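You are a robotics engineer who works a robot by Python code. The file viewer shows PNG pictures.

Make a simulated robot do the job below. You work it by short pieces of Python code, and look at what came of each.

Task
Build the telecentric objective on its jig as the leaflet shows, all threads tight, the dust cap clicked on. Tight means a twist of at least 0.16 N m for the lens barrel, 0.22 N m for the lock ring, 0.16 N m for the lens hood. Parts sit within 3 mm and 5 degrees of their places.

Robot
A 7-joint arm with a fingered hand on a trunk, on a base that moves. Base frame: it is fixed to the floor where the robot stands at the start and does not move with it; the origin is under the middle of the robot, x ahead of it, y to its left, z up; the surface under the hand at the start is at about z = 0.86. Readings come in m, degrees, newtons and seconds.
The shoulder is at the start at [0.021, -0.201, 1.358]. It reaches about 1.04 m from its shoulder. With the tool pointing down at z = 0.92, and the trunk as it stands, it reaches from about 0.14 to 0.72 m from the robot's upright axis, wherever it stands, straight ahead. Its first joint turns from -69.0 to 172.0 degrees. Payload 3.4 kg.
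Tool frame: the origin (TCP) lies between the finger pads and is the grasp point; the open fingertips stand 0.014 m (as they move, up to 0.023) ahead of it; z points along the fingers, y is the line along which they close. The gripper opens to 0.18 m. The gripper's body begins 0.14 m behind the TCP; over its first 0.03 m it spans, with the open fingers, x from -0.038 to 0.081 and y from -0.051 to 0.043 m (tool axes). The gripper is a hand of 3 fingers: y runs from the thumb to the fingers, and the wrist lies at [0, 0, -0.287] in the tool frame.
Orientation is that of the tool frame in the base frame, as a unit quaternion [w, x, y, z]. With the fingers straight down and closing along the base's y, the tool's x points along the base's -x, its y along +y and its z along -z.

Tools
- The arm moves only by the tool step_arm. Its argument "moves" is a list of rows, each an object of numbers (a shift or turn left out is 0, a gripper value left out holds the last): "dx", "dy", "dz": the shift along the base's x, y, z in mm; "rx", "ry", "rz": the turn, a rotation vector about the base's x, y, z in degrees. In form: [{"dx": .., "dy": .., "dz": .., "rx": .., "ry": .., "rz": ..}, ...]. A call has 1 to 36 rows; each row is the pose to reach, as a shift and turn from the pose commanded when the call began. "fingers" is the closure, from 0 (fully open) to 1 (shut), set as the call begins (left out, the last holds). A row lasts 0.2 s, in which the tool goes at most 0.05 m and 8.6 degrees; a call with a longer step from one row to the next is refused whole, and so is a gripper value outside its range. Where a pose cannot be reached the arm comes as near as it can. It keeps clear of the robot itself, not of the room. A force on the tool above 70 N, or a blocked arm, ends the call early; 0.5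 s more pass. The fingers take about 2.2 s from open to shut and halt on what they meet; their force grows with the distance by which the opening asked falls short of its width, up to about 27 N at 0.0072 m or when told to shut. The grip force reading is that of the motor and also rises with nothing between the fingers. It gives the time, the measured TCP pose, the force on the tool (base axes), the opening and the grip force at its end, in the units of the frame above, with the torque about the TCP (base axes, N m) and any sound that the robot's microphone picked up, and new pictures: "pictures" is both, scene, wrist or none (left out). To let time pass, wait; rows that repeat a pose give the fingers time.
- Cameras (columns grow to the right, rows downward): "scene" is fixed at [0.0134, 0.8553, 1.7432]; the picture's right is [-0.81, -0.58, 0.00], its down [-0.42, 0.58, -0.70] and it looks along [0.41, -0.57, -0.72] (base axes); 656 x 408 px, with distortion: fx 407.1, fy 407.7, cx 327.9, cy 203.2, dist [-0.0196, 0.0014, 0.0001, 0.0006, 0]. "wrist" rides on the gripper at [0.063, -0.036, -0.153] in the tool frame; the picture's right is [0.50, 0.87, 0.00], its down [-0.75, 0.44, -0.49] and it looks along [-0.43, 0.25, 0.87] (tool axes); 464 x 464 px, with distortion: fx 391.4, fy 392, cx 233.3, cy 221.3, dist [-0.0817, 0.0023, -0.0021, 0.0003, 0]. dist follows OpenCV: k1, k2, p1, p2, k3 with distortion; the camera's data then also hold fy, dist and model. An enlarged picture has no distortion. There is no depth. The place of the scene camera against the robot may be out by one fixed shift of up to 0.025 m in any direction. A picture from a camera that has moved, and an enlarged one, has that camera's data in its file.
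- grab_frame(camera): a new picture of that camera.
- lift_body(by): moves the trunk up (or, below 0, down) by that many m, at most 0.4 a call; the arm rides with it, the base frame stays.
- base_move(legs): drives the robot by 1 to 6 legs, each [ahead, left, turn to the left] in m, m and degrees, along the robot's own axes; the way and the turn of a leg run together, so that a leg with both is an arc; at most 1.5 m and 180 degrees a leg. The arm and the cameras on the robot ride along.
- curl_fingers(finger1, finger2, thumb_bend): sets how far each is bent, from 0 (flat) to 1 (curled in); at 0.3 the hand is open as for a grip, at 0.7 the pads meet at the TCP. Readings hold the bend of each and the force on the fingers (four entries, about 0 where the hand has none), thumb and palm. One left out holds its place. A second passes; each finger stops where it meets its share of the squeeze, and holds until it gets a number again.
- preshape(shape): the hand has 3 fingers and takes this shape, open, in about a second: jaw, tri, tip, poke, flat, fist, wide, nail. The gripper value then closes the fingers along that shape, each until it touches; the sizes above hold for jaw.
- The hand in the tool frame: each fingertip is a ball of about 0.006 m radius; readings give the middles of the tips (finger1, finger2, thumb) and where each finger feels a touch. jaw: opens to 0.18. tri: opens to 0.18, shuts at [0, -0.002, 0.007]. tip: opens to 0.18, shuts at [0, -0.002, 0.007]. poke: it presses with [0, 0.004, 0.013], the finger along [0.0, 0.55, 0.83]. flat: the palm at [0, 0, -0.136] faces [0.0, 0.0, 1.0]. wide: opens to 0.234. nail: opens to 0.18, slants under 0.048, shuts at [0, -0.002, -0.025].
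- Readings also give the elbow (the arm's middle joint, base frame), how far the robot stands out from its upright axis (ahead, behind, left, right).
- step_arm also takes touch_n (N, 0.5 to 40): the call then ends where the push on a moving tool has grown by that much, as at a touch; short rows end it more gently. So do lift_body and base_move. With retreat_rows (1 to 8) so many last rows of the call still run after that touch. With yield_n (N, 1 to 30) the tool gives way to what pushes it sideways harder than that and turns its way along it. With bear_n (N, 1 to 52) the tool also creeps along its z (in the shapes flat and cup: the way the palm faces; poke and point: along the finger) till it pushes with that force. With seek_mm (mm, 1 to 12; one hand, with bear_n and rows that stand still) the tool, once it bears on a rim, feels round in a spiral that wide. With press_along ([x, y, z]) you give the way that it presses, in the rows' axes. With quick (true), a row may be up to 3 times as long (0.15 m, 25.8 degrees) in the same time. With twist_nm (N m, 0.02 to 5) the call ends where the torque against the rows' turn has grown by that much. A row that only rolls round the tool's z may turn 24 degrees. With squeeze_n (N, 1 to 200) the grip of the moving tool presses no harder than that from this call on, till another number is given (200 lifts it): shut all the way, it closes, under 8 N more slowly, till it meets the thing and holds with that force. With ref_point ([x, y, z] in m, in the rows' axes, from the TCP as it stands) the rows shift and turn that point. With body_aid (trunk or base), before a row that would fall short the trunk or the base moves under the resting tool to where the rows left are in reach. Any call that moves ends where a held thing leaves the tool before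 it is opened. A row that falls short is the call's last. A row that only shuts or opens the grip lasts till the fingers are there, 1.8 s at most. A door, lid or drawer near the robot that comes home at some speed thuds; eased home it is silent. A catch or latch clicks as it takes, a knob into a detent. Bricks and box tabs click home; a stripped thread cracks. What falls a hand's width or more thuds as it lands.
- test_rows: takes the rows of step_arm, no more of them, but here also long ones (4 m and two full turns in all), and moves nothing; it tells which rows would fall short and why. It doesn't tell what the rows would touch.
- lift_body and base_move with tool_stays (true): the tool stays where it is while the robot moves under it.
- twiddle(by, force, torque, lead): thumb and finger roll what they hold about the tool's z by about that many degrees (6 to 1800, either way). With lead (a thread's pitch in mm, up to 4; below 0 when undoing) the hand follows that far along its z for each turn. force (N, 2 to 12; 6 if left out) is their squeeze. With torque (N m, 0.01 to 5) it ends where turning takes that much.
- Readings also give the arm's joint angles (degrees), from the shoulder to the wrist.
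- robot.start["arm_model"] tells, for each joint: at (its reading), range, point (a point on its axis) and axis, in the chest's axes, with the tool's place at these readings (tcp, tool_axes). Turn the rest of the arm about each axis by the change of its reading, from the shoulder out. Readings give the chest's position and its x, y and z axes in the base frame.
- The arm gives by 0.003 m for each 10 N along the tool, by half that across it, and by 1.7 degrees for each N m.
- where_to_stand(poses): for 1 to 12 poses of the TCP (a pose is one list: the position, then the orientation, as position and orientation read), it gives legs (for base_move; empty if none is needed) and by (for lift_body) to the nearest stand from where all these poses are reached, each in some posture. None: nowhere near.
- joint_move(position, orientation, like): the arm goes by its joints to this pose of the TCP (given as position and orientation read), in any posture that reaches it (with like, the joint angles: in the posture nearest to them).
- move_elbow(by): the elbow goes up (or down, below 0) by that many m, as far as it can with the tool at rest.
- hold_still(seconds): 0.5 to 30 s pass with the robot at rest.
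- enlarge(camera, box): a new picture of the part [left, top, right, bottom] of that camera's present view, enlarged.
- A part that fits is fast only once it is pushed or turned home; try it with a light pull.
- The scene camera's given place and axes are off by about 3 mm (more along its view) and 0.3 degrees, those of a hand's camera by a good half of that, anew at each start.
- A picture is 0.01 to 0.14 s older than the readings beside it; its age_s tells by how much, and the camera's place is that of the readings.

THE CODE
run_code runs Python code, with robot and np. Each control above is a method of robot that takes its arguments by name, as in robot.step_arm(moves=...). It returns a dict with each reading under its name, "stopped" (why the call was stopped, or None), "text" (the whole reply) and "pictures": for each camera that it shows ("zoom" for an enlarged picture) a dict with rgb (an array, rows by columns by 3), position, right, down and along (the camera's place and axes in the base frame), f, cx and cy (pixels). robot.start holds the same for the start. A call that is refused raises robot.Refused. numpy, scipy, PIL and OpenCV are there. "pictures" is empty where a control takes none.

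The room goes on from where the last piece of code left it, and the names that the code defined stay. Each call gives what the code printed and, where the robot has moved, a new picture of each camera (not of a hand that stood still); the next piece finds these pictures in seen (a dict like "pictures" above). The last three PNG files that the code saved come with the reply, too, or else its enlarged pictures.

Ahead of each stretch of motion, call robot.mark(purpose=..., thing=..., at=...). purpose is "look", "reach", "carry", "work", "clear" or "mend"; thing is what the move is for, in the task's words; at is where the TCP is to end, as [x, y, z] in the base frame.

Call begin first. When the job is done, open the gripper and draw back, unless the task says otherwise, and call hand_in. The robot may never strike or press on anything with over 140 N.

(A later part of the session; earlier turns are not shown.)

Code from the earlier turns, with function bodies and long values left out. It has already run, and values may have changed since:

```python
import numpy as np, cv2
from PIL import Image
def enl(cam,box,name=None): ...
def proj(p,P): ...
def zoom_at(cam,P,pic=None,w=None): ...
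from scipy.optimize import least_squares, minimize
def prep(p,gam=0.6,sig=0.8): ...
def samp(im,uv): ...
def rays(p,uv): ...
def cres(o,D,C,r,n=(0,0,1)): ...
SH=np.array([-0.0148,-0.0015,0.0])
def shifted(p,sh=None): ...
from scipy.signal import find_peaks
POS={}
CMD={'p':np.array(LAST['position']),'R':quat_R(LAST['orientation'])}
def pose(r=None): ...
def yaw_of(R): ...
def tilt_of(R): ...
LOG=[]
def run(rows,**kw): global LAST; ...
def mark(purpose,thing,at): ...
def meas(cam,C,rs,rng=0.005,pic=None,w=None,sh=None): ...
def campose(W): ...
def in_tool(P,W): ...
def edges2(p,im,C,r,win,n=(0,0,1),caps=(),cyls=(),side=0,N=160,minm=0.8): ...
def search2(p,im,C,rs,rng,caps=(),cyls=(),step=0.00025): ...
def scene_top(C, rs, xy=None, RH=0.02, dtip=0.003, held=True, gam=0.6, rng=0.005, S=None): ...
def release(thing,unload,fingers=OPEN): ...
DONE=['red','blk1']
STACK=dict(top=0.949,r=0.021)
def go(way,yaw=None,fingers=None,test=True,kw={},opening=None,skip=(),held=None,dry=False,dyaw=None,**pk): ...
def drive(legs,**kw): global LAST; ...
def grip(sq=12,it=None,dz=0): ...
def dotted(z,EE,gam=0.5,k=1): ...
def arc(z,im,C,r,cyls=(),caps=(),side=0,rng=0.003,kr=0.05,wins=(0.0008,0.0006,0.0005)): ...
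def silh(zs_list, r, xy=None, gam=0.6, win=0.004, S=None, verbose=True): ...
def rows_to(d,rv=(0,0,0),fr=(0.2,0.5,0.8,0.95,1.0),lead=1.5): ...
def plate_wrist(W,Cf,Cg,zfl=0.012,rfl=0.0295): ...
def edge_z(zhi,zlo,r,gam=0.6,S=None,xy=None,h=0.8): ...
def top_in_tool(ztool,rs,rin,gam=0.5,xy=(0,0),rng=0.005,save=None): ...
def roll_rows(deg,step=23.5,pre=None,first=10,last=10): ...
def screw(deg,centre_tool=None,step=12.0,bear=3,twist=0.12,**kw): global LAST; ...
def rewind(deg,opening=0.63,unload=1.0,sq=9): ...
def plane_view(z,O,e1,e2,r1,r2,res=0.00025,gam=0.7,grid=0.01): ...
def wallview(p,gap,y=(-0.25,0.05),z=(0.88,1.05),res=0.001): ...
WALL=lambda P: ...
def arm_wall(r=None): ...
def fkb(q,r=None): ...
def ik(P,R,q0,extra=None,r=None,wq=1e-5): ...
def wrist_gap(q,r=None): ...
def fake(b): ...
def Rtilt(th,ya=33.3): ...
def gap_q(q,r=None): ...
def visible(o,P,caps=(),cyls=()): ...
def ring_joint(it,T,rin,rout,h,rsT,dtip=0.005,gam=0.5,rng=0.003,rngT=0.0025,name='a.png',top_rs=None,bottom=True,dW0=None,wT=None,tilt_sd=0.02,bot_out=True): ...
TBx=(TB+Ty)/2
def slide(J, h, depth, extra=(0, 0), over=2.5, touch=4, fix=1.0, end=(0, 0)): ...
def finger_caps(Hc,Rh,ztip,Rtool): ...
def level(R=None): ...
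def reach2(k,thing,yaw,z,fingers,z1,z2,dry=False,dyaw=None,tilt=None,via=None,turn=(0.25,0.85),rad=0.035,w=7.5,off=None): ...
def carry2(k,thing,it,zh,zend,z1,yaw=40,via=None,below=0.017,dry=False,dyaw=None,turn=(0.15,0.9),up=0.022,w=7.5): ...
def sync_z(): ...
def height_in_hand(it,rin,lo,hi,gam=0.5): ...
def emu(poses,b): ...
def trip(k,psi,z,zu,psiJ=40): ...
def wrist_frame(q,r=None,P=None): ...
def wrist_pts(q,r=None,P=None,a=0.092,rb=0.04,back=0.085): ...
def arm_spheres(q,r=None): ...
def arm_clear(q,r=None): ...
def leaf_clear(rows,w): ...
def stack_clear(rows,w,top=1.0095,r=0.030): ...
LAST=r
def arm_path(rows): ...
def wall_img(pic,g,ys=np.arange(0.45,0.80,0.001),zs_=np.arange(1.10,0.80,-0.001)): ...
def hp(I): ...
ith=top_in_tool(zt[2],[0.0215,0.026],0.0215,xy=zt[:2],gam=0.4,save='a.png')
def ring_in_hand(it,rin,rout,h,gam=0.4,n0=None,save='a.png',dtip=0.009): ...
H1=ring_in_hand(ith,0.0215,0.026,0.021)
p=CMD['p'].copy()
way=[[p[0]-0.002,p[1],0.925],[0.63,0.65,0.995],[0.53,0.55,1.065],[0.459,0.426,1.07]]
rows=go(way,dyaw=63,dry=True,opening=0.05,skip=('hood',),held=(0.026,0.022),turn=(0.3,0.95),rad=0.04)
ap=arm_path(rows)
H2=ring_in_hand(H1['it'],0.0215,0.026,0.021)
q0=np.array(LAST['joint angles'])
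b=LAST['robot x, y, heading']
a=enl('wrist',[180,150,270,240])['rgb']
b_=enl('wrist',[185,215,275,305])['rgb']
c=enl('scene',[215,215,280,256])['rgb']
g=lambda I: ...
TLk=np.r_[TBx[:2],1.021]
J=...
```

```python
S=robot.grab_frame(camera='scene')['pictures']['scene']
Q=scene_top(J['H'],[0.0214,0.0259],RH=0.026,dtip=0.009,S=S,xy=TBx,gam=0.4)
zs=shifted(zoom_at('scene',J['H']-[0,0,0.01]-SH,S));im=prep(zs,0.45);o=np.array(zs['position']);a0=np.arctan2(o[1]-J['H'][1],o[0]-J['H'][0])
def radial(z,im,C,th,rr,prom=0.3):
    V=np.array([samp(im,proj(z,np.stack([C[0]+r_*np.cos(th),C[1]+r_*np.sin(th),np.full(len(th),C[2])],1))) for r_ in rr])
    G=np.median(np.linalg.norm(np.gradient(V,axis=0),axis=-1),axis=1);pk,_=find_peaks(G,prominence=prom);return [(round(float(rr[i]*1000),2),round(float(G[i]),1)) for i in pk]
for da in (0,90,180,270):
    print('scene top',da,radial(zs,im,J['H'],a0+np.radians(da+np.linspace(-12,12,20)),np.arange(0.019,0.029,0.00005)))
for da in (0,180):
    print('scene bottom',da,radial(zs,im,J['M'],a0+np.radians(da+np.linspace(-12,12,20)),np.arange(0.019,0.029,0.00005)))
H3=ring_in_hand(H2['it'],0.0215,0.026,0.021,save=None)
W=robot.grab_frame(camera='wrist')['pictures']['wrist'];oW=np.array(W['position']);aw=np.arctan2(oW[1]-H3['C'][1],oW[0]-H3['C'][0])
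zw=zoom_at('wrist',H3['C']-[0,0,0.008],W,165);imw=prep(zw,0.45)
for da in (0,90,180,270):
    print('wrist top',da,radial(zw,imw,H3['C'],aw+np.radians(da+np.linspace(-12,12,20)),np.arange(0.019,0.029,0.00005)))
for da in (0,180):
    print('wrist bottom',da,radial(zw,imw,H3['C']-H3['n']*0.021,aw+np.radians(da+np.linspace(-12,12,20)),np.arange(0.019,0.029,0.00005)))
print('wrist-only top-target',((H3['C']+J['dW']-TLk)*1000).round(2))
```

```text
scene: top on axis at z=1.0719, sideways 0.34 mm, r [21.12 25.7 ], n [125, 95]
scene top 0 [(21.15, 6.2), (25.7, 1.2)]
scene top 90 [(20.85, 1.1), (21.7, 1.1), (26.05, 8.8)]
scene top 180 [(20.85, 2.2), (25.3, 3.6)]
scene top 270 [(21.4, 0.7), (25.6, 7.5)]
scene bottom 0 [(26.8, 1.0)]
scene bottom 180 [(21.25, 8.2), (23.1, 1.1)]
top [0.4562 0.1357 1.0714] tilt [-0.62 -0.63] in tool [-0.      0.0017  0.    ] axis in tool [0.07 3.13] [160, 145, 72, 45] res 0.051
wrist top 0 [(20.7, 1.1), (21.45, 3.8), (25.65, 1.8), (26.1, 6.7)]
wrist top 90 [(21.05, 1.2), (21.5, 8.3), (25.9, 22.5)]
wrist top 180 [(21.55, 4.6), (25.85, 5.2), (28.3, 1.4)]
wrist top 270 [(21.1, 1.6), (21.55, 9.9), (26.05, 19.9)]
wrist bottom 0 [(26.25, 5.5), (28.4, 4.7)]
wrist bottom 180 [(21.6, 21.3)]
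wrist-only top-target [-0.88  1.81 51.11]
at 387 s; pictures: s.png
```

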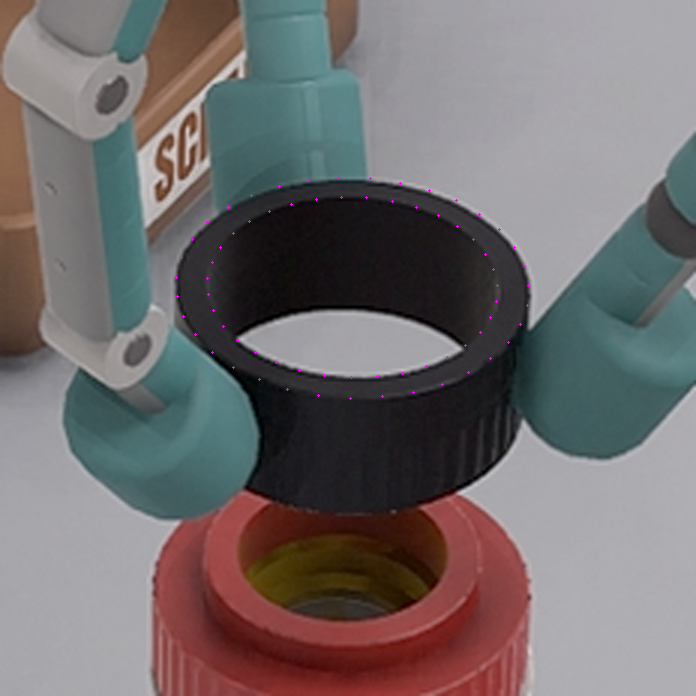

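```python
J2=dict(J);J2['H']=TLk+np.array([-0.0014,0.00198,0.0525]);J2['tilt']=np.array([-0.4,-0.5]);n_=np.r_[np.radians(J2['tilt']),1];J2['M']=J2['H']-n_*0.0208;J2['mouth']=J2['M']-TLk;J2['inh']=np.array([0.0004,0.0015,-0.0013])
r=slide(J2,0.0208,5.5,over=1.0,touch=2.5)
H4=ring_in_hand(J2['inh'],0.02135,0.02582,0.0208,save='b.png')
S=robot.grab_frame(camera='scene')['pictures']['scene']
Q=scene_top(np.r_[TBx[:2],H4['C'][2]+0.0007],[0.0213,0.0257],RH=0.026,dtip=0.009,S=S,xy=TBx,gam=0.4)
z=edge_z(1.045,1.005,0.026,S=S,gam=0.45)
```

```text
t 389.9 stop stopped in row 8: the force on the tool changed by as much as was asked; the commanded pose now lies on the row's line, as far along as the tool got p [0.4548 0.1334 1.0372] cmd [0.4548 0.1334 1.0372] yaw -70.2 tilt [3.21 1.38] F [-0.2, -1.0, -1.2] T [-0.04, -0.03, 0.0] w 0.0478 g 9.9
   q [72.2, 61.1, -76.0, 129.7, -100.7, 91.9, -128.0] tips [[0.0264, 0.0156, 0.0069], [-0.0251, 0.0144, 0.0073], [-0.0002, -0.0286, 0.0055]] ff [9.9, 9.8, 0.1, 0.0, 7.9, 0.1]
    {'touch': [[0.0233, 0.0142, 0.0068], [-0.022, 0.0124, 0.0068], [0.0004, -0.0246, 0.0062]], "joints allow a turn about the tool's z of": [300.0, -40.0], 'stopped in row 8': "the force on the tool changed by as much as was asked; the commanded pose now lies on the row's line, as far along as the tool got"}
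went 33.4 of 37.2
top [0.4563 0.1324 1.0393] tilt [-0.63  0.17] in tool [ 0.0004  0.0014 -0.0009] axis in tool [0.68 2.95] [158, 145, 71, 47] res 0.077
scene: top on axis at z=1.0402, sideways 0.23 mm, r [21.2  25.68], n [151, 100]
edges [(1.04, 6.2), (1.0184, 4.3), (1.0155, 4.1), (1.0133, 10.4)]
at 390 s; pictures: scene, wrist, b.png, s.png
```

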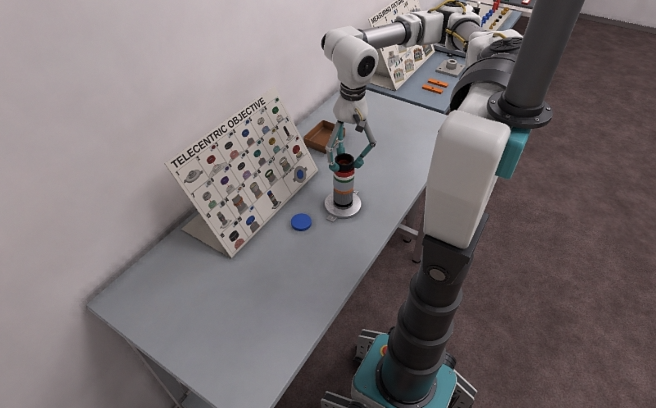

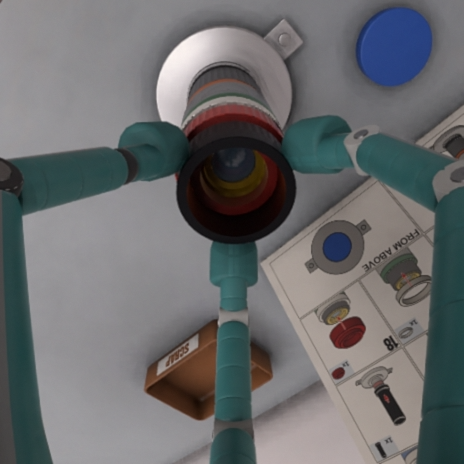

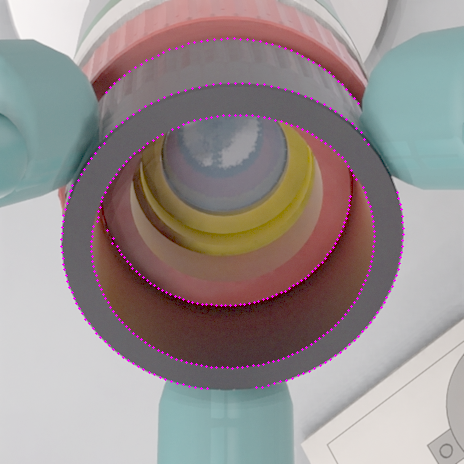

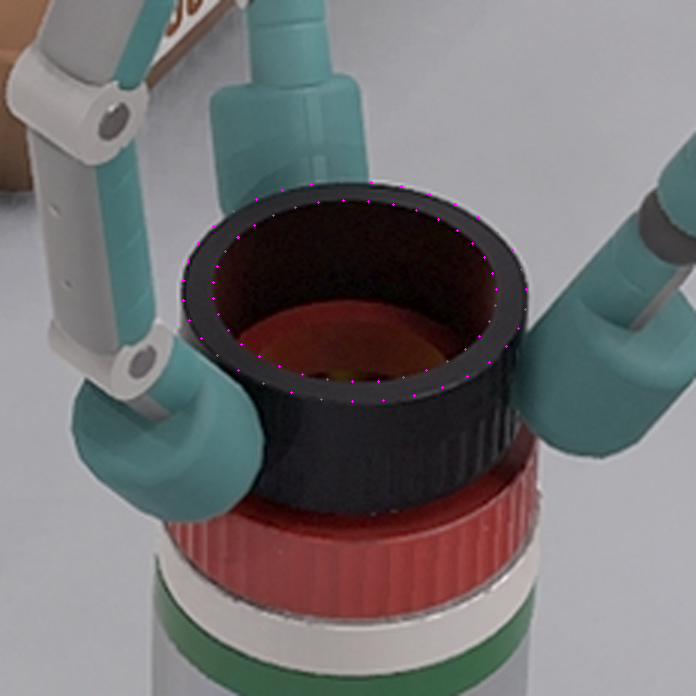

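```python
CH=np.array([0.0002,0.0008,0.010])
mark('work','black lens hood',CMD['p']-[0,0,0.003])
r=screw(284,CH,step=8,twist=0.12)
S=robot.grab_frame(camera='scene')['pictures']['scene']
z=edge_z(1.045,1.005,0.026,S=S,gam=0.45)
H5=ring_in_hand(H4['it'],0.02135,0.02582,0.0208,save='b.png')
Q=scene_top(np.r_[TBx[:2],1.039],[0.0213,0.0257],RH=0.026,dtip=0.009,S=S,xy=TBx,gam=0.4)
```

```text
turned -284
t 397.7 stop None p [0.4551 0.1317 1.0362] cmd [0.4538 0.1262 1.0356] yaw 5.5 tilt [-0.4   3.54] F [-0.6, -0.7, 3.0] T [0.0, 0.01, 0.06] w 0.0477 g 10.2
   q [54.7, 59.0, -56.0, 126.6, -101.0, 99.4, 150.3] tips [[0.0266, 0.0166, 0.0071], [-0.0251, 0.0144, 0.0073], [0.0004, -0.0279, 0.0067]] ff [10.6, 10.1, 0.0, 0.0, 7.8, 0.0]
    {'touch': [[0.023, 0.0153, 0.007], [-0.0219, 0.015, 0.0073], [-0.0005, -0.024, 0.007]], "joints allow a turn about the tool's z of": [20.0, -320.0]}
edges [(1.0438, 4.5), (1.0394, 4.1), (1.0175, 4.2), (1.0131, 12.7)]
top [0.4569 0.1324 1.0396] tilt [ 0.36 -0.02] in tool [ 0.0005  0.0021 -0.0018] axis in tool [-0.21  3.56] [160, 144, 28, 47] res 0.07
scene: top on axis at z=1.0394, sideways 0.24 mm, r [21.21 25.57], n [133, 98]
at 398 s; pictures: scene, wrist, b.png, s.png
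```

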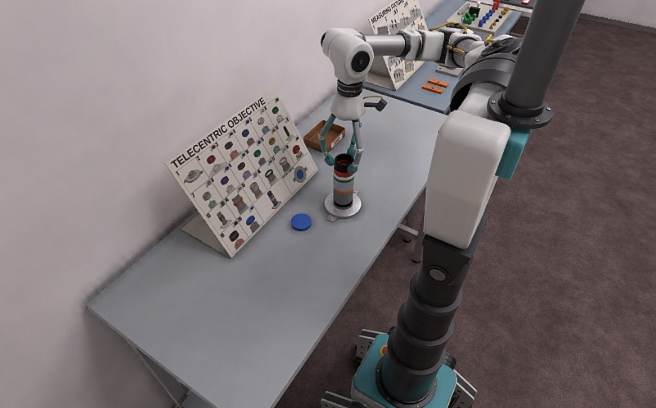

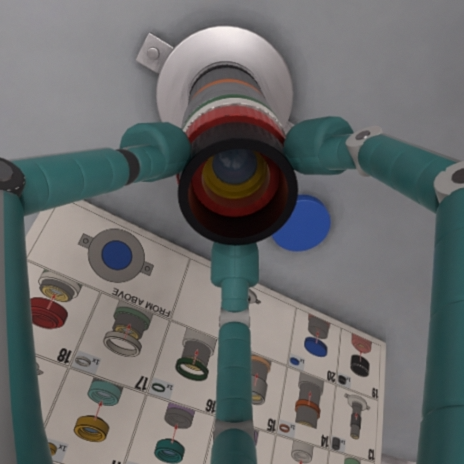

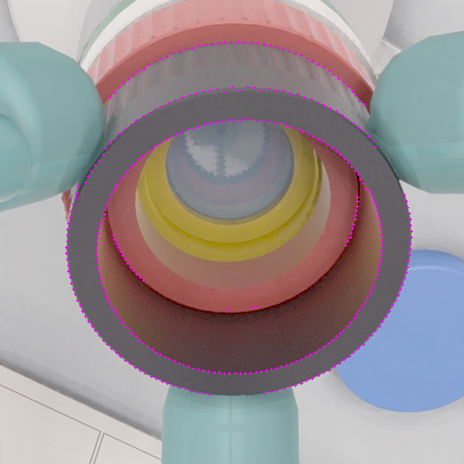

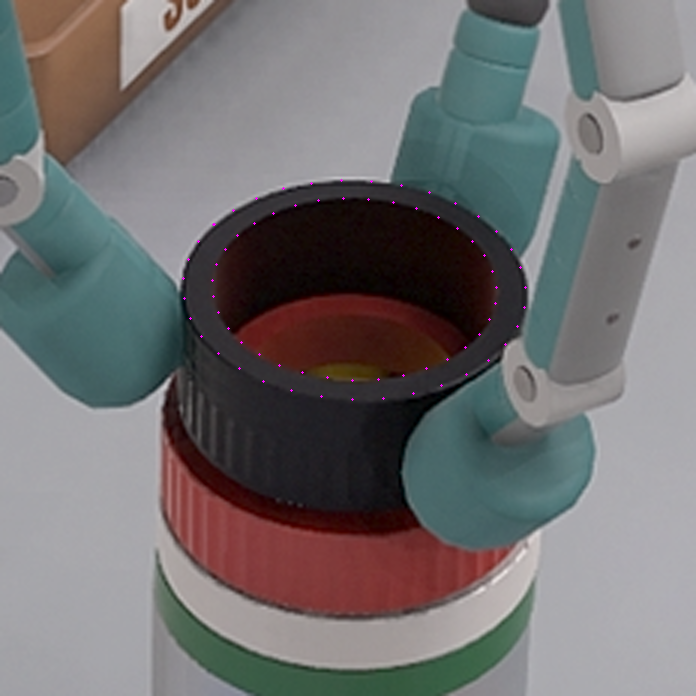

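```python
d=(H5['C']-H5['pc'])*1000;tl=level();print(d,tl)
rows=[dict(dz=1.0),dict(dz=1.0)]+[dict(dx=float(d[0]*f),dy=float(d[1]*f),dz=1.0+0.5*f,rx=float(tl[0]*f),ry=float(tl[1]*f)) for f in (0.5,1.0)]
r=run(rows,fingers=0.61)
# the commanded pose is upright now: roll about the tool's own z
rows=roll_rows(316);t=robot.test_rows(moves=rows);print(t['text'][:120]);assert not t.get('would fall short')
r=run(rows)
H6=ring_in_hand(np.array([0,0,-0.0005]),0.02135,0.02582,0.0208,save='b.png')
```

```text
[-0.7291728   1.91753715  1.95632026] [-3.56263081 -0.4455678 ]
t 400.2 stop None p [0.4553 0.134  1.0364] cmd [0.453  0.1281 1.0371] yaw 5.7 tilt [0.1  0.23] F [0.5, 0.1, 0.8] T [-0.04, -0.02, -0.04] w 0.0694 g 0.0
   q [56.5, 55.9, -57.5, 126.9, -102.8, 103.6, 153.1] tips [[0.0344, 0.0215, 0.0079], [-0.0353, 0.0214, 0.0072], [0.0003, -0.0411, 0.0081]] ff [0.0, 0.0, 0.0, 0.0, 0.0, 0.1]
    {"joints allow a turn about the tool's z of": [20.0, -320.0]}
every row is in reach
fingertips at the last pose, as now bent (base frame): [[0.44, 0.172, 1.03], [0.495, 0.129, 1.03],
t 403.7 stop None p [0.4546 0.1342 1.0365] cmd [0.453  0.1281 1.0371] yaw -38.2 tilt [0.04 0.11] F [-0.4, -0.2, 0.7] T [0.02, 0.0, 0.02] w 0.0694 g 0.0
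   q [69.1, 58.5, -72.7, 126.6, -99.5, 95.9, -161.2] tips [[0.0344, 0.0215, 0.0079], [-0.0353, 0.0214, 0.0072], [0.0003, -0.0411, 0.0081]] ff [0.0, 0.0, 0.0, 0.0, 0.1, 0.1]
    {"joints allow a turn about the tool's z of": [340.0, -10.0]}
top [0.4551 0.1334 1.0379] tilt [ 0.15 -0.29] in tool [-0.0005 -0.0002 -0.0009] axis in tool [-0.07 -0.18] [157, 147, 37, 46] res 0.065
at 404 s; pictures: scene, wrist, b.png
```

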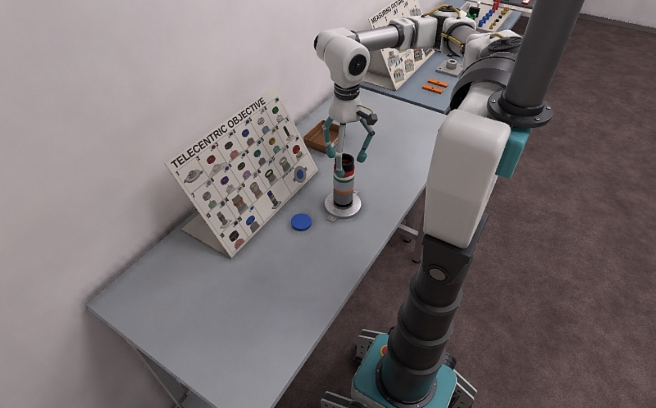

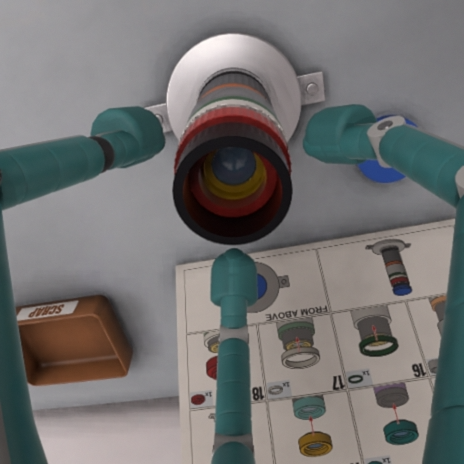

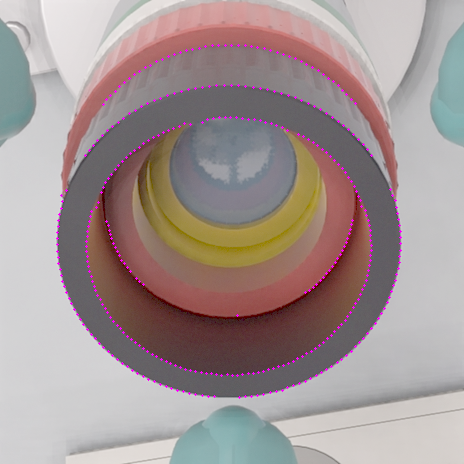

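```python
CMD['p'][:2]=[0.4551,0.1316]
r=run([dict()],fingers=1.0,squeeze_n=10)
r=screw(324,step=9.5,twist=0.12)
z=edge_z(1.045,1.005,0.026,gam=0.45);Image.fromarray((255*(z['rgb']/255)**0.6).astype(np.uint8)).save('s.png');print(LAST['elbow'])
```

```text
t 405.2 stop None p [0.4534 0.1328 1.0369] cmd [0.4551 0.1316 1.0371] yaw -38.3 tilt [0.04 0.11] F [-1.2, -2.2, 0.8] T [-0.01, 0.02, 0.02] w 0.0459 g 9.7
   q [69.0, 58.5, -72.7, 126.6, -99.4, 95.9, -161.2] tips [[0.025, 0.015, 0.0075], [-0.026, 0.0152, 0.0066], [0.0003, -0.0287, 0.0064]] ff [7.4, 7.7, 0.0, 0.1, 9.7, 0.0]
    {'mean force': [-0.39, -0.57, 0.01], 'touch': [[0.0223, 0.013, 0.0076], [-0.0232, 0.0134, 0.0071], [-0.0003, -0.0262, 0.0068]], "joints allow a turn about the tool's z of": [340.0, -10.0]}
turned -324
t 412.8 stop None p [0.4541 0.1328 1.0343] cmd [0.4551 0.1316 1.0345] yaw -2.4 tilt [-0.   -0.23] F [-0.9, -2.8, 0.3] T [-0.04, 0.03, 0.06] w 0.0471 g 9.8
   q [49.9, 53.1, -50.0, 126.9, -105.7, 108.4, 159.9] tips [[0.025, 0.015, 0.0075], [-0.026, 0.0136, 0.007], [0.0003, -0.0287, 0.0064]] ff [9.1, 9.5, 0.0, 0.0, 11.2, 0.1]
    {'touch': [[0.0226, 0.0133, 0.0068], [-0.0233, 0.0125, 0.0071], [0.0001, -0.0252, 0.0069]], "joints allow a turn about the tool's z of": [10.0, -330.0]}
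edges [(1.0428, 4.4), (1.0386, 4.0), (1.017, 3.9), (1.0129, 9.8)]
[0.3561, -0.1863, 1.223]
at 413 s; pictures: scene, wrist, s.png
```

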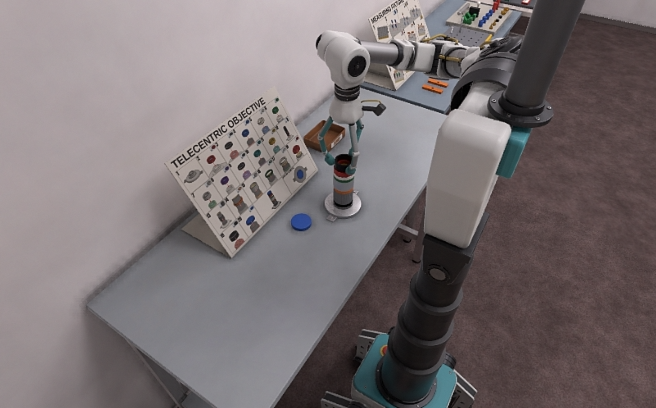

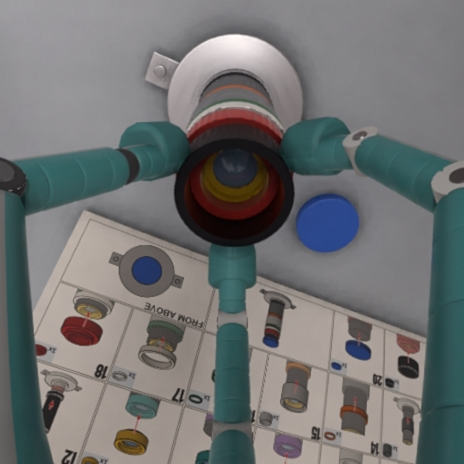

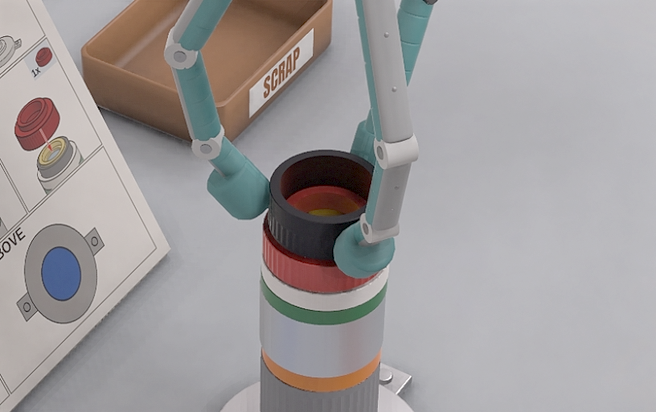

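```python
H=ring_in_hand(np.array([0,0,-0.002]),0.02135,0.02582,0.0208,save=None)
un=float(np.clip((-0.0005-H['it'][2])*1000,0.8,2.5));print('unload',un)
r=rewind(324,opening=0.61,unload=un,sq=10)
r=screw(324,step=9.5,twist=0.12)
z=edge_z(1.045,1.005,0.026,gam=0.45);Image.fromarray((255*(z['rgb']/255)**0.6).astype(np.uint8)).save('s.png');print(LAST['elbow'])
```

```text
top [0.4557 0.1322 1.0368] tilt [0.41 0.07] in tool [-0.0006  0.0007 -0.002 ] axis in tool [-0.39 -0.2 ] [158, 145, 49, 46] res 0.065
unload 1.474793287176212
t 413.8 stop None p [0.4554 0.1333 1.0359] cmd [0.4551 0.1316 1.036 ] yaw -2.2 tilt [ 0.11 -0.  ] F [-0.2, 0.0, 0.7] T [0.01, -0.03, -0.01] w 0.0651 g 0.1
   q [51.6, 53.9, -51.7, 127.0, -104.9, 107.2, 160.2] tips [[0.0334, 0.0184, 0.0074], [-0.0351, 0.0185, 0.0075], [-0.0009, -0.0394, 0.0065]] ff [0.0, 0.0, 0.1, 0.1, 0.0, 0.0]
    {"joints allow a turn about the tool's z of": [10.0, -330.0]}
t 417.4 stop None p [0.4541 0.134  1.0371] cmd [0.4551 0.1316 1.036 ] yaw -38.3 tilt [ 0.25 -0.33] F [-0.9, -0.3, 0.8] T [0.01, -0.04, 0.02] w 0.0704 g 0.0
   q [70.2, 58.5, -73.4, 126.9, -99.1, 95.9, -160.9] tips [[0.0352, 0.0209, 0.0067], [-0.036, 0.0221, 0.0071], [0.0, -0.0404, 0.0071]] ff [0.0, 0.0, 0.0, 0.0, 0.0, 0.1]
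    {"joints allow a turn about the tool's z of": [340.0, -10.0]}
t 419.2 stop None p [0.455  0.1342 1.0354] cmd [0.4551 0.1316 1.036 ] yaw -38.3 tilt [ 0.18 -0.18] F [-1.0, -0.9, 0.5] T [0.02, -0.01, -0.01] w 0.0487 g 10.3
   q [70.1, 58.6, -73.5, 126.8, -99.1, 95.8, -160.8] tips [[0.0258, 0.0152, 0.0061], [-0.0255, 0.015, 0.0072], [0.0004, -0.0302, 0.0061]] ff [9.2, 8.7, 0.0, 0.0, 9.8, 0.1]
    {'mean force': [-0.22, 0.04, 0.03], 'touch': [[0.0214, 0.0127, 0.0076], [-0.0234, 0.0129, 0.0073], [-0.0021, -0.026, 0.0054]], "joints allow a turn about the tool's z of": [340.0, -10.0]}
turned -324
t 426.8 stop None p [0.4547 0.1332 1.0347] cmd [0.4551 0.1316 1.0353] yaw -2.3 tilt [0.   0.11] F [-1.9, 1.3, 2.8] T [-0.01, -0.04, 0.07] w 0.0479 g 9.9
   q [51.6, 54.1, -51.4, 126.9, -104.6, 107.1, 159.9] tips [[0.0249, 0.0144, 0.0065], [-0.0257, 0.0144, 0.0071], [0.0, -0.0302, 0.0074]] ff [9.0, 9.4, 0.0, 0.0, 9.6, 0.0]
    {'touch': [[0.0221, 0.0119, 0.0066], [-0.0228, 0.012, 0.0068], [-0.0004, -0.026, 0.0072]], "joints allow a turn about the tool's z of": [10.0, -330.0]}
edges [(1.0421, 4.2), (1.0378, 3.7), (1.0159, 4.1), (1.0131, 9.1)]
[0.3529, -0.1917, 1.2246]
at 427 s; pictures: scene, wrist, s.png
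```

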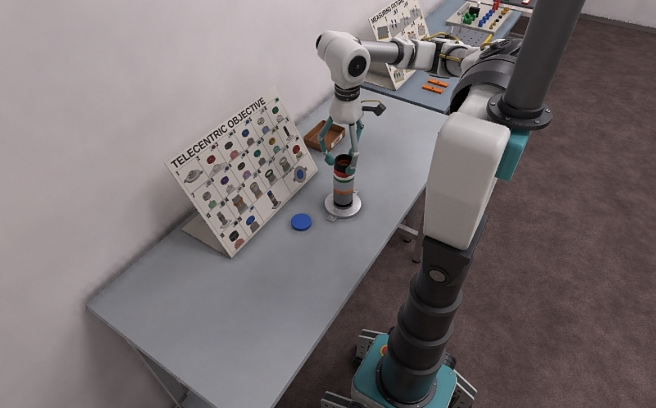

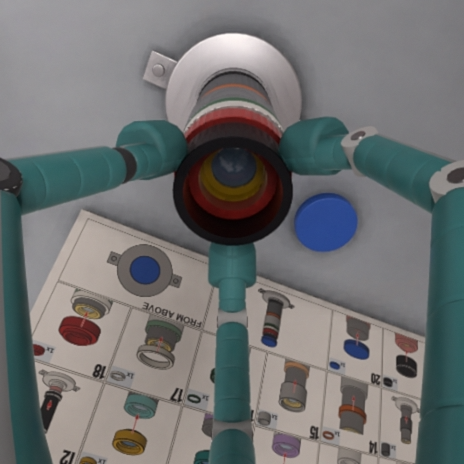

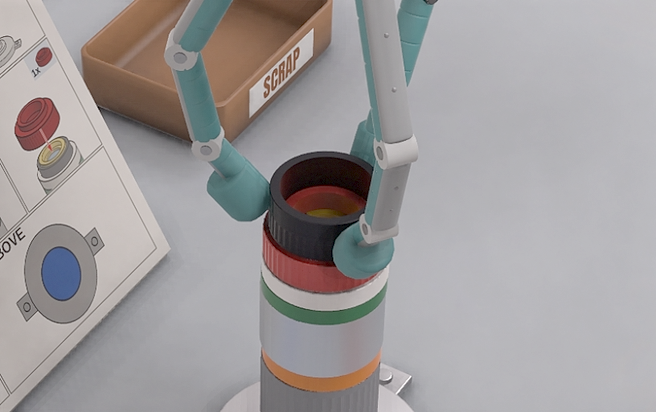

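```python
H=ring_in_hand(np.array([0,0,-0.002]),0.02135,0.02582,0.0208,save=None)
un=float(np.clip((-0.0003-H['it'][2])*1000,0.8,2.5));print('unload',un)
r=rewind(270,opening=0.61,unload=un,sq=10)
r=screw(270,step=8,twist=0.12)
z=edge_z(1.045,1.005,0.026,gam=0.45);Image.fromarray((255*(z['rgb']/255)**0.6).astype(np.uint8)).save('s.png');print(LAST['elbow'])
```

```text
top [0.4571 0.1335 1.0367] tilt [ 0.51 -0.05] in tool [-0.0004 -0.0001 -0.0016] axis in tool [-0.43  0.05] [156, 145, 53, 46] res 0.074
unload 1.2991111304614829
t 427.8 stop None p [0.4551 0.1331 1.0347] cmd [0.4551 0.1316 1.0366] yaw -2.2 tilt [-0.11  0.12] F [0.7, -0.2, -0.5] T [0.02, -0.02, 0.03] w 0.0659 g 0.1
   q [51.6, 54.0, -51.5, 126.8, -104.5, 107.2, 159.9] tips [[0.0342, 0.0199, 0.0074], [-0.0329, 0.0182, 0.0067], [0.0005, -0.0389, 0.0074]] ff [0.1, 0.0, 0.0, 0.0, 0.0, 0.1]
    {"joints allow a turn about the tool's z of": [10.0, -330.0]}
t 431.1 stop None p [0.4547 0.1337 1.0348] cmd [0.4551 0.1316 1.0366] yaw -91.8 tilt [-0.32  0.01] F [0.5, -0.2, 0.2] T [0.03, 0.0, 0.01] w 0.07 g 0.1
   q [67.1, 58.2, -70.7, 126.4, -99.9, 96.9, -107.8] tips [[0.0357, 0.0205, 0.0075], [-0.0361, 0.0211, 0.0066], [-0.0011, -0.0407, 0.0077]] ff [0.0, 0.1, 0.1, 0.0, 0.1, 0.0]
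    {"joints allow a turn about the tool's z of": [280.0, -60.0]}
t 432.7 stop None p [0.4549 0.1338 1.0345] cmd [0.4551 0.1316 1.0366] yaw -91.9 tilt [-0.33 -0.16] F [0.4, -0.8, 0.1] T [-0.01, -0.02, -0.02] w 0.0488 g 10.2
   q [67.1, 58.2, -70.7, 126.4, -100.0, 96.9, -107.7] tips [[0.0256, 0.0152, 0.0064], [-0.0266, 0.0151, 0.0073], [-0.0005, -0.0291, 0.0069]] ff [8.8, 9.6, 0.1, 0.0, 9.2, 0.0]
    {'mean force': [0.22, -0.12, 0.23], 'touch': [[0.0225, 0.0126, 0.0061], [-0.0229, 0.0131, 0.0075], [-0.0005, -0.0259, 0.006]], "joints allow a turn about the tool's z of": [280.0, -60.0]}
turned -134.8
t 437.0 stop stopped in row 19: the torque grew by the amount asked; the commanded pose is now the measured one p [0.4564 0.1337 1.0351] cmd [0.4551 0.1316 1.0372] yaw 133.2 tilt [ 0. -0.] F [0.9, -0.5, 0.6] T [0.0, 0.02, 0.06] w 0.0485 g 10.4
   q [59.4, 56.9, -61.7, 126.5, -102.3, 101.1, 25.8] tips [[0.0241, 0.0158, 0.0063], [-0.0272, 0.014, 0.0069], [-0.0005, -0.0291, 0.0069]] ff [7.9, 11.0, 0.1, 0.0, 9.2, 0.1]
    {'touch': [[0.0203, 0.0145, 0.0069], [-0.0239, 0.0114, 0.0071], [-0.0016, -0.026, 0.0059]], "joints allow a turn about the tool's z of": [150.0, -200.0], 'stopped in row 19': 'the torque grew by the amount asked; the commanded pose is now the measured one'}
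edges [(1.0416, 4.5), (1.0374, 3.6), (1.0153, 4.3), (1.013, 11.2)]
[0.3599, -0.1965, 1.2638]
at 437 s; pictures: scene, wrist, s.png
```

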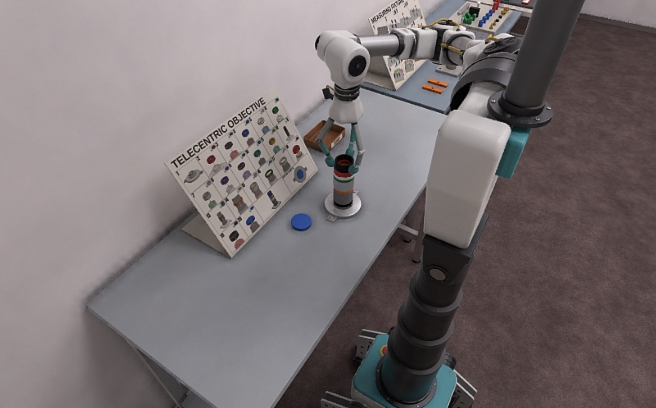

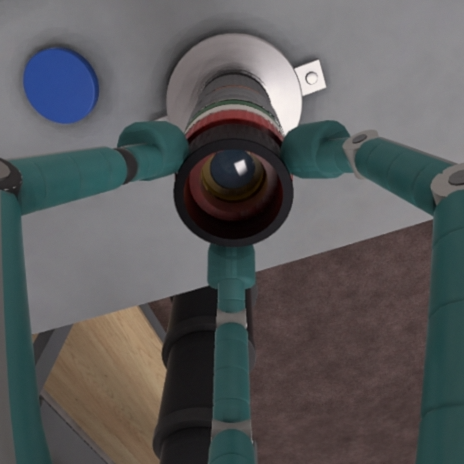

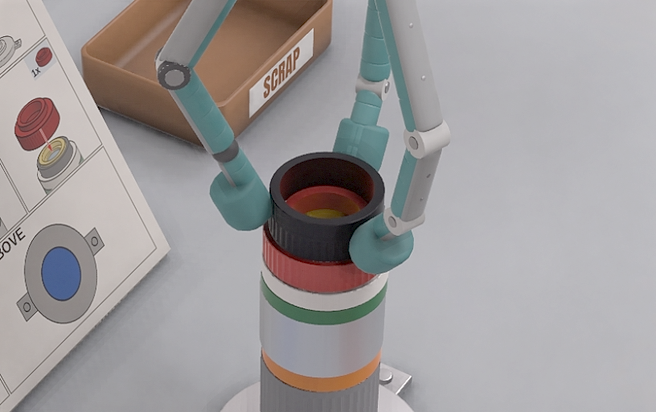

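```python
y0=yaw_of(pose()[1])
r=run([dict(rz=-1.5*(i+1)) for i in range(20)],twist_nm=0.19,squeeze_n=13)
print('turned',y0-yaw_of(pose()[1]))
z=edge_z(1.045,1.005,0.026,gam=0.45)
```

```text
t 438.9 stop stopped in row 6: the torque grew by the amount asked; the commanded pose is now the measured one p [0.4552 0.1349 1.0344] cmd [0.4552 0.1349 1.0344] yaw 126.5 tilt [-0.26  0.26] F [0.2, -0.3, 0.2] T [-0.06, -0.03, 0.26] w 0.0483 g 13.1
   q [59.0, 56.7, -61.2, 126.4, -102.1, 101.4, 32.3] tips [[0.0254, 0.0134, 0.0072], [-0.025, 0.0143, 0.0068], [-0.0005, -0.0291, 0.0069]] ff [11.7, 12.6, 0.0, 0.1, 11.3, 0.0]
    {'touch': [[0.0222, 0.012, 0.0074], [-0.0222, 0.0128, 0.0061], [0.0006, -0.0262, 0.0055]], "joints allow a turn about the tool's z of": [140.0, -200.0], 'stopped in row 6': 'the torque grew by the amount asked; the commanded pose is now the measured one'}
turned 6.715719980795782
edges [(1.0416, 4.5), (1.037, 4.2), (1.0155, 4.4), (1.0132, 9.8)]
at 439 s; pictures: scene, wrist, 992_zoom.png
```

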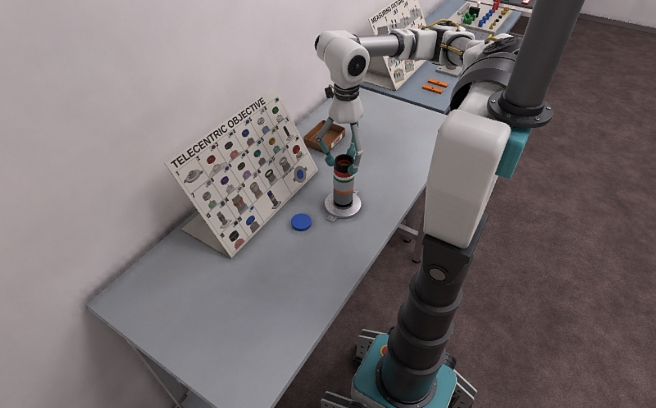

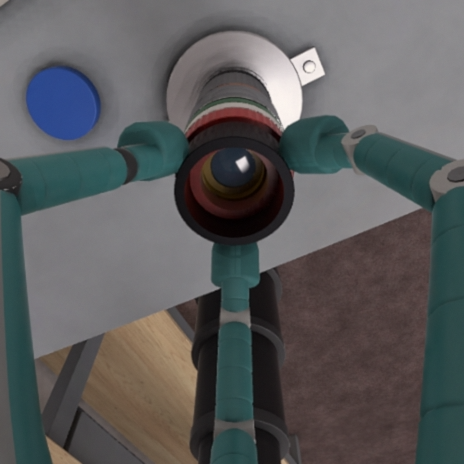

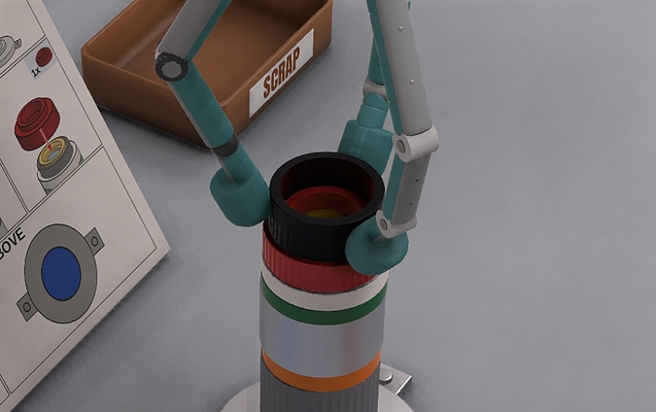

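```python
print({k for l in LOG for k in l if k not in robot.start}, [ (l['t'],l[k]) for l in LOG for k in l if 'sound' in k or 'hear' in k])
DONE.append('hood');STACK['top']=1.0385
CMD['p'][:2]=[0.4551,0.1316]
release('black lens hood',0.5,fingers=0.56);sync_z()
S=robot.grab_frame(camera='scene')['pictures']['scene']
TH=scene_top(np.r_[TBx[:2],1.0374],[0.0213,0.0257],RH=0.04,dtip=0.009,S=S,xy=TBx,gam=0.4)
Hh=ring_in_hand(np.array([0,0,-0.001]),0.02135,0.02582,0.0216,save=None)
W=robot.grab_frame(camera='wrist')['pictures']['wrist'];pc,Rc=campose(W);print('pc-cmd',pc-CMD['p'],'hood top w',Hh['C'])
m=meas('wrist',POS['cap']-[0.003,0.003,0.0],[0.029],pic=W);print(m['C'],m['rs'])
ms=meas('scene',POS['cap'],[0.029],pic=S);print(ms['C'],ms['rs'])
g=lambda I:(255*(I/255)**0.6).astype(np.uint8)
zs=zoom_at('scene',POS['cap']-SH,S,55)
Image.fromarray(np.hstack([g(m['z']['rgb']),np.pad(g(zs['rgb']),((0,464-zs['rgb'].shape[0]),(0,0),(0,0)))])).save('a.png')
rows=reach2('cap','blue dust cap',160,0.885,0.56,1.07,0.97,via=[[0.505,0.245,1.065]],dry=True,turn=(0.15,0.8));print(stack_clear(rows,0.079,top=1.0385),leaf_clear(rows,0.079),[c for c,P,q,e in arm_path(rows)][::3])
```

```text
{"joints allow a turn about the tool's z of", 'touch', 'stopped in row 14', 'stopped in row 8', 'stopped in row 6', 'stopped in row 18', 'stopped in row 22', 'mean force', 'stopped in row 12', 'stopped in row 19', 'stopped in row 10', 'stopped in row 17', 'stopped in row 11'} []
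t 440.4 stop None p [0.4551 0.1354 1.0343] cmd [0.4551 0.1316 1.0349] yaw 126.3 tilt [-0.25  0.26] F [0.6, 0.3, -0.5] T [0.02, -0.01, -0.04] w 0.0781 g 0.0
   q [59.0, 56.7, -61.1, 126.4, -102.1, 101.3, 32.6] tips [[0.0395, 0.022, 0.0071], [-0.0402, 0.0226, 0.008], [0.0005, -0.0452, 0.0077]] ff [0.1, 0.1, 0.1, 0.1, 0.0, 0.0]
    {"joints allow a turn about the tool's z of": [140.0, -200.0]}
z sync mm -1.9 xy [ 0.3  2.2 -0.3]
scene: top on axis at z=1.0372, sideways 0.26 mm, r [21.19 25.64], n [138, 115]
top [0.4551 0.1331 1.0361] tilt [ 0.38 -0.09] in tool [ 0.0003  0.0007 -0.0015] axis in tool [-0.08 -0.24] [158, 146, 49, 42] res 0.06
pc-cmd [0.00030165 0.00215795 0.00166462] hood top w [0.45506364 0.13311362 1.03610915]
[0.51195481 0.26164184 0.872     ] [0.02887624]
[0.51462891 0.26541707 0.872     ] [0.02912733]
clear mm [(11, 'stack'), (39, 'leaflet'), (55, 'jig')] rows 12
{'f0': 10, 'f1': 9, 'f2': 8, 'body': 66, 'cam': 137} {'f0': 44, 'f1': 126, 'f2': 57, 'body': 129, 'cam': 82} [(223, 291), (202, 251), (134, 219), (87, 217)]
at 440 s; pictures: scene, wrist, s.png, a.png
```

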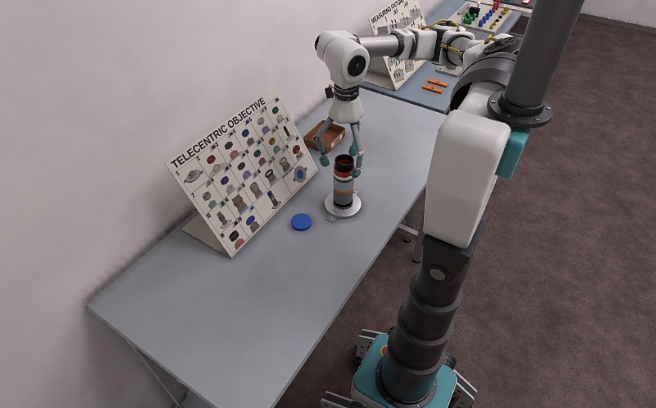

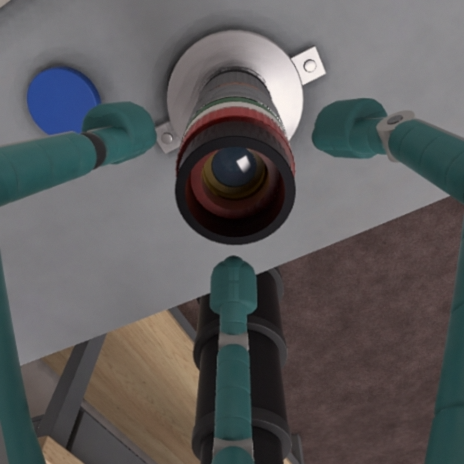

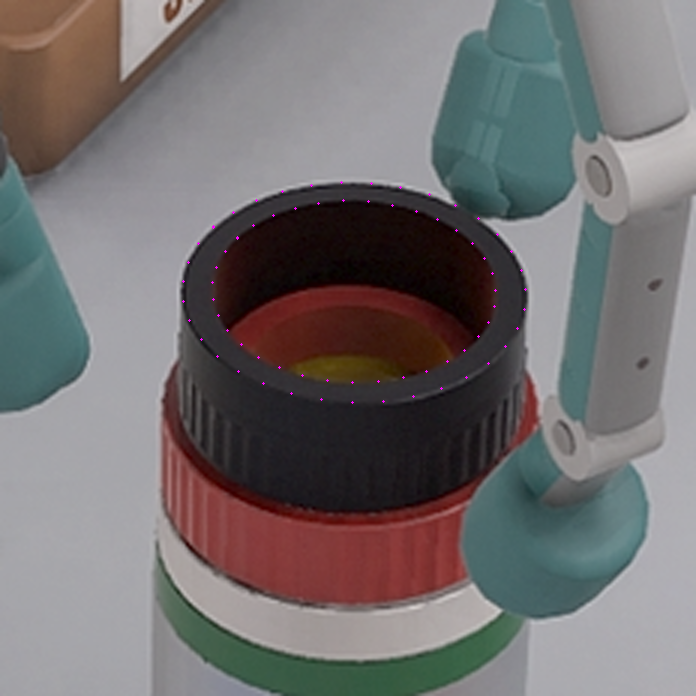

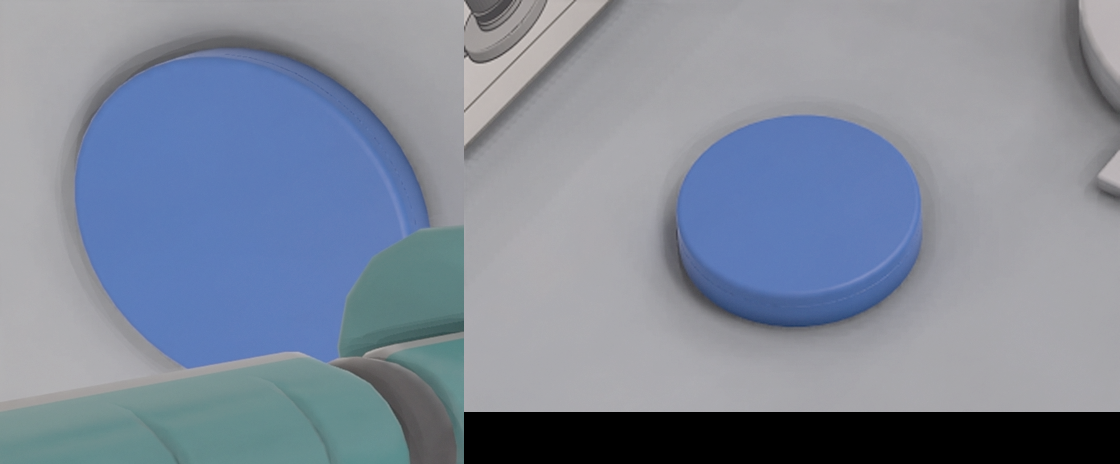

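```python
POS['cap'][1]=0.264
rows=reach2('cap','blue dust cap',160,0.878,0.56,1.085,0.97,via=[[0.51,0.25,1.07]],dry=True,turn=(0.15,0.8))
for a in rows: print((CMD['p']+np.array([a['dx'],a['dy'],a['dz']])/1000).round(3),end=' ')
print(stack_clear(rows[2:],0.079,top=1.0385,r=0.027))
r=reach2('cap','blue dust cap',160,0.878,0.56,1.085,0.97,via=[[0.51,0.25,1.07]],turn=(0.15,0.8),tilt=level())
W=robot.grab_frame(camera='wrist')['pictures']['wrist'];pc,Rc=campose(W);print(pc,tilt_of(Rc))
m=meas('wrist',np.r_[pc[:2],0.8712],[0.029],pic=W);itc=in_tool(m['C'],W);print(m['C'],m['rs'],itc)
Image.fromarray(dotted(m['z'],m['E'] if isinstance(m['E'],list) else [m['E']],0.6)).save('a.png')
```

```text
clear mm [(19, 'stack'), (35, 'leaflet'), (52, 'jig')] rows 12
[0.455 0.132 1.043] [0.456 0.133 1.066] [0.469 0.161 1.081] [0.486 0.199 1.077] [0.503 0.235 1.069] [0.511 0.254 1.035] [0.512 0.26  0.993] [0.513 0.262 0.952] [0.513 0.263 0.919] [0.513 0.263 0.896] [0.513 0.263 0.882] [0.513 0.263 0.878] {'f0': 25, 'f1': 37, 'f2': 54, 'body': 66, 'cam': 138}
clear mm [(19, 'stack'), (36, 'leaflet'), (52, 'jig')] rows 12
t 443.3 stop None p [0.5114 0.265  0.8786] cmd [0.5126 0.2626 0.878 ] yaw 159.6 tilt [-0.23  0.04] F [0.8, -0.2, 0.3] T [-0.01, -0.02, -0.01] w 0.0782 g 0.1
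   q [62.7, 34.4, -85.1, 102.2, -114.3, 84.6, 3.0] tips [[0.0398, 0.0229, 0.0074], [-0.0402, 0.0226, 0.008], [0.0005, -0.0452, 0.0077]] ff [0.1, 0.0, 0.0, 0.1, 0.0, 0.0]
    {"joints allow a turn about the tool's z of": [190.0, -180.0]}
[0.51235514 0.26506062 0.87989059] [-0.14981041 -0.01171097]
[0.51203211 0.26272981 0.8712    ] [0.02928248] [0.00053192 0.00228728 0.00869188]
at 443 s; pictures: scene, wrist, a.png
```

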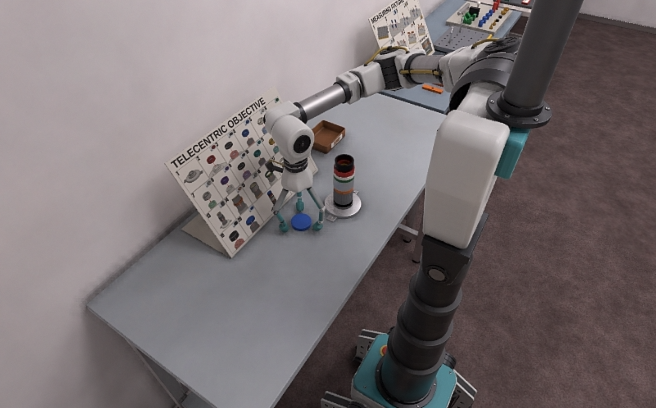

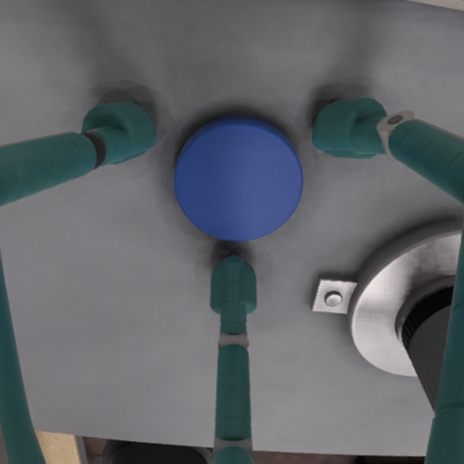

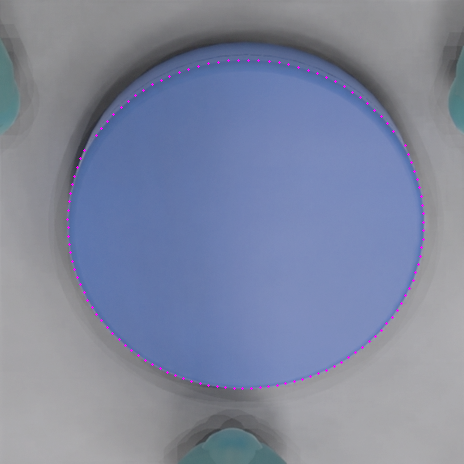

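```python
r=grip(14,dz=-3.5)
def cap_fit(C0,z,r=0.0293,h=0.0105,gam=0.6,caps=(),fixz=True,tilt=False,n0=(0,0)):
    # silhouette of the cap: far top edge and near bottom edge
    im=prep(z,gam);o=np.array(z['position']);x=np.r_[C0,r,n0]
    for win in (0.0015,0.0009,0.0006):
        n=np.r_[x[4:6],1.];n/=np.linalg.norm(n)
        EE=[edges2(z,im,x[:3],x[3],win,n=n,side=-1,caps=caps),edges2(z,im,x[:3]-n*h,x[3],win,n=n,side=1,caps=caps)];D=[rays(z,e) for e in EE]
        def f(x):
            n=np.r_[x[4:6],1.];n/=np.linalg.norm(n)
            return np.r_[cres(o,D[0],x[:3],x[3],n),cres(o,D[1],x[:3]-n*h,x[3],n),(x[2]-C0[2])*(30 if fixz else 0.01),(x[3]-r)*(0.01 if fixz else 30),(x[4:6]-n0)*(0.0005 if tilt else 10)]
        s=least_squares(f,x,loss='soft_l1',f_scale=0.0001,x_scale=[0.001]*4+[0.02]*2);x=s.x
    return x,EE,np.median(np.abs(s.fun))
W=robot.grab_frame(camera='wrist')['pictures']['wrist'];pc,Rc=campose(W);print(pc)
S=robot.grab_frame(camera='scene')['pictures']['scene']
zw=zoom_at('wrist',np.r_[pc[:2],0.866],W,180);zs=shifted(zoom_at('scene',POS['cap']-SH,S))
for h in (0.0095,0.0105,0.0115):
    xw,EW,e1=cap_fit(np.r_[0.512,0.2627,0.8592+h],zw,h=h,caps=finger_caps(np.r_[0.512,0.2627,0],0.0293,0.866,Rc))
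    xs,ES,e2=cap_fit(np.r_[0.5146,0.2654,0.86+h],zs,h=h,caps=finger_caps(np.r_[0.5146,0.2654,0],0.0293,0.867,Rc))
    print(h,xw[:4].round(5),round(e1*1000,3),in_tool(xw[:3],W).round(4),'|',xs[:4].round(5),round(e2*1000,3))
Image.fromarray(dotted(zw,EW,0.6)).save('a.png');Image.fromarray(dotted(zs,ES,0.6,2)).save('s.png')
```

```text
t 444.8 stop None p [0.5118 0.2648 0.8768] cmd [0.5126 0.2626 0.8745] yaw 159.6 tilt [-0.23  0.04] F [-0.6, -0.2, 0.4] T [0.01, 0.0, -0.05] w 0.0539 g 14.0
   q [62.5, 34.4, -85.2, 102.1, -114.6, 84.3, 3.0] tips [[0.0304, 0.018, 0.0072], [-0.0288, 0.017, 0.0069], [-0.0004, -0.0295, 0.006]] ff [12.3, 11.5, 0.0, 0.1, 12.0, 0.0]
    {'mean force': [-0.02, 0.08, 0.19], 'touch': [[0.0273, 0.0155, 0.0065], [-0.0262, 0.0149, 0.0072], [-0.0003, -0.0259, 0.0064]], "joints allow a turn about the tool's z of": [190.0, -180.0]}
[0.51268161 0.26317889 0.87763185]
0.0095 [0.51135 0.26065 0.8687  0.02962] 0.182 [-0.0003  0.0028  0.0089] | [0.51545 0.26544 0.8695  0.0293 ] 0.16
0.0105 [0.51119 0.25985 0.8697  0.02971] 0.039 [-0.0002  0.0036  0.0079] | [0.51554 0.26532 0.8705  0.02938] 0.154
0.0115 [0.51152 0.25993 0.8707  0.02942] 0.041 [0.0001 0.0034 0.0069] | [0.51495 0.2637  0.8715  0.02911] 0.069
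at 445 s; pictures: scene, wrist, a.png, s.png
```

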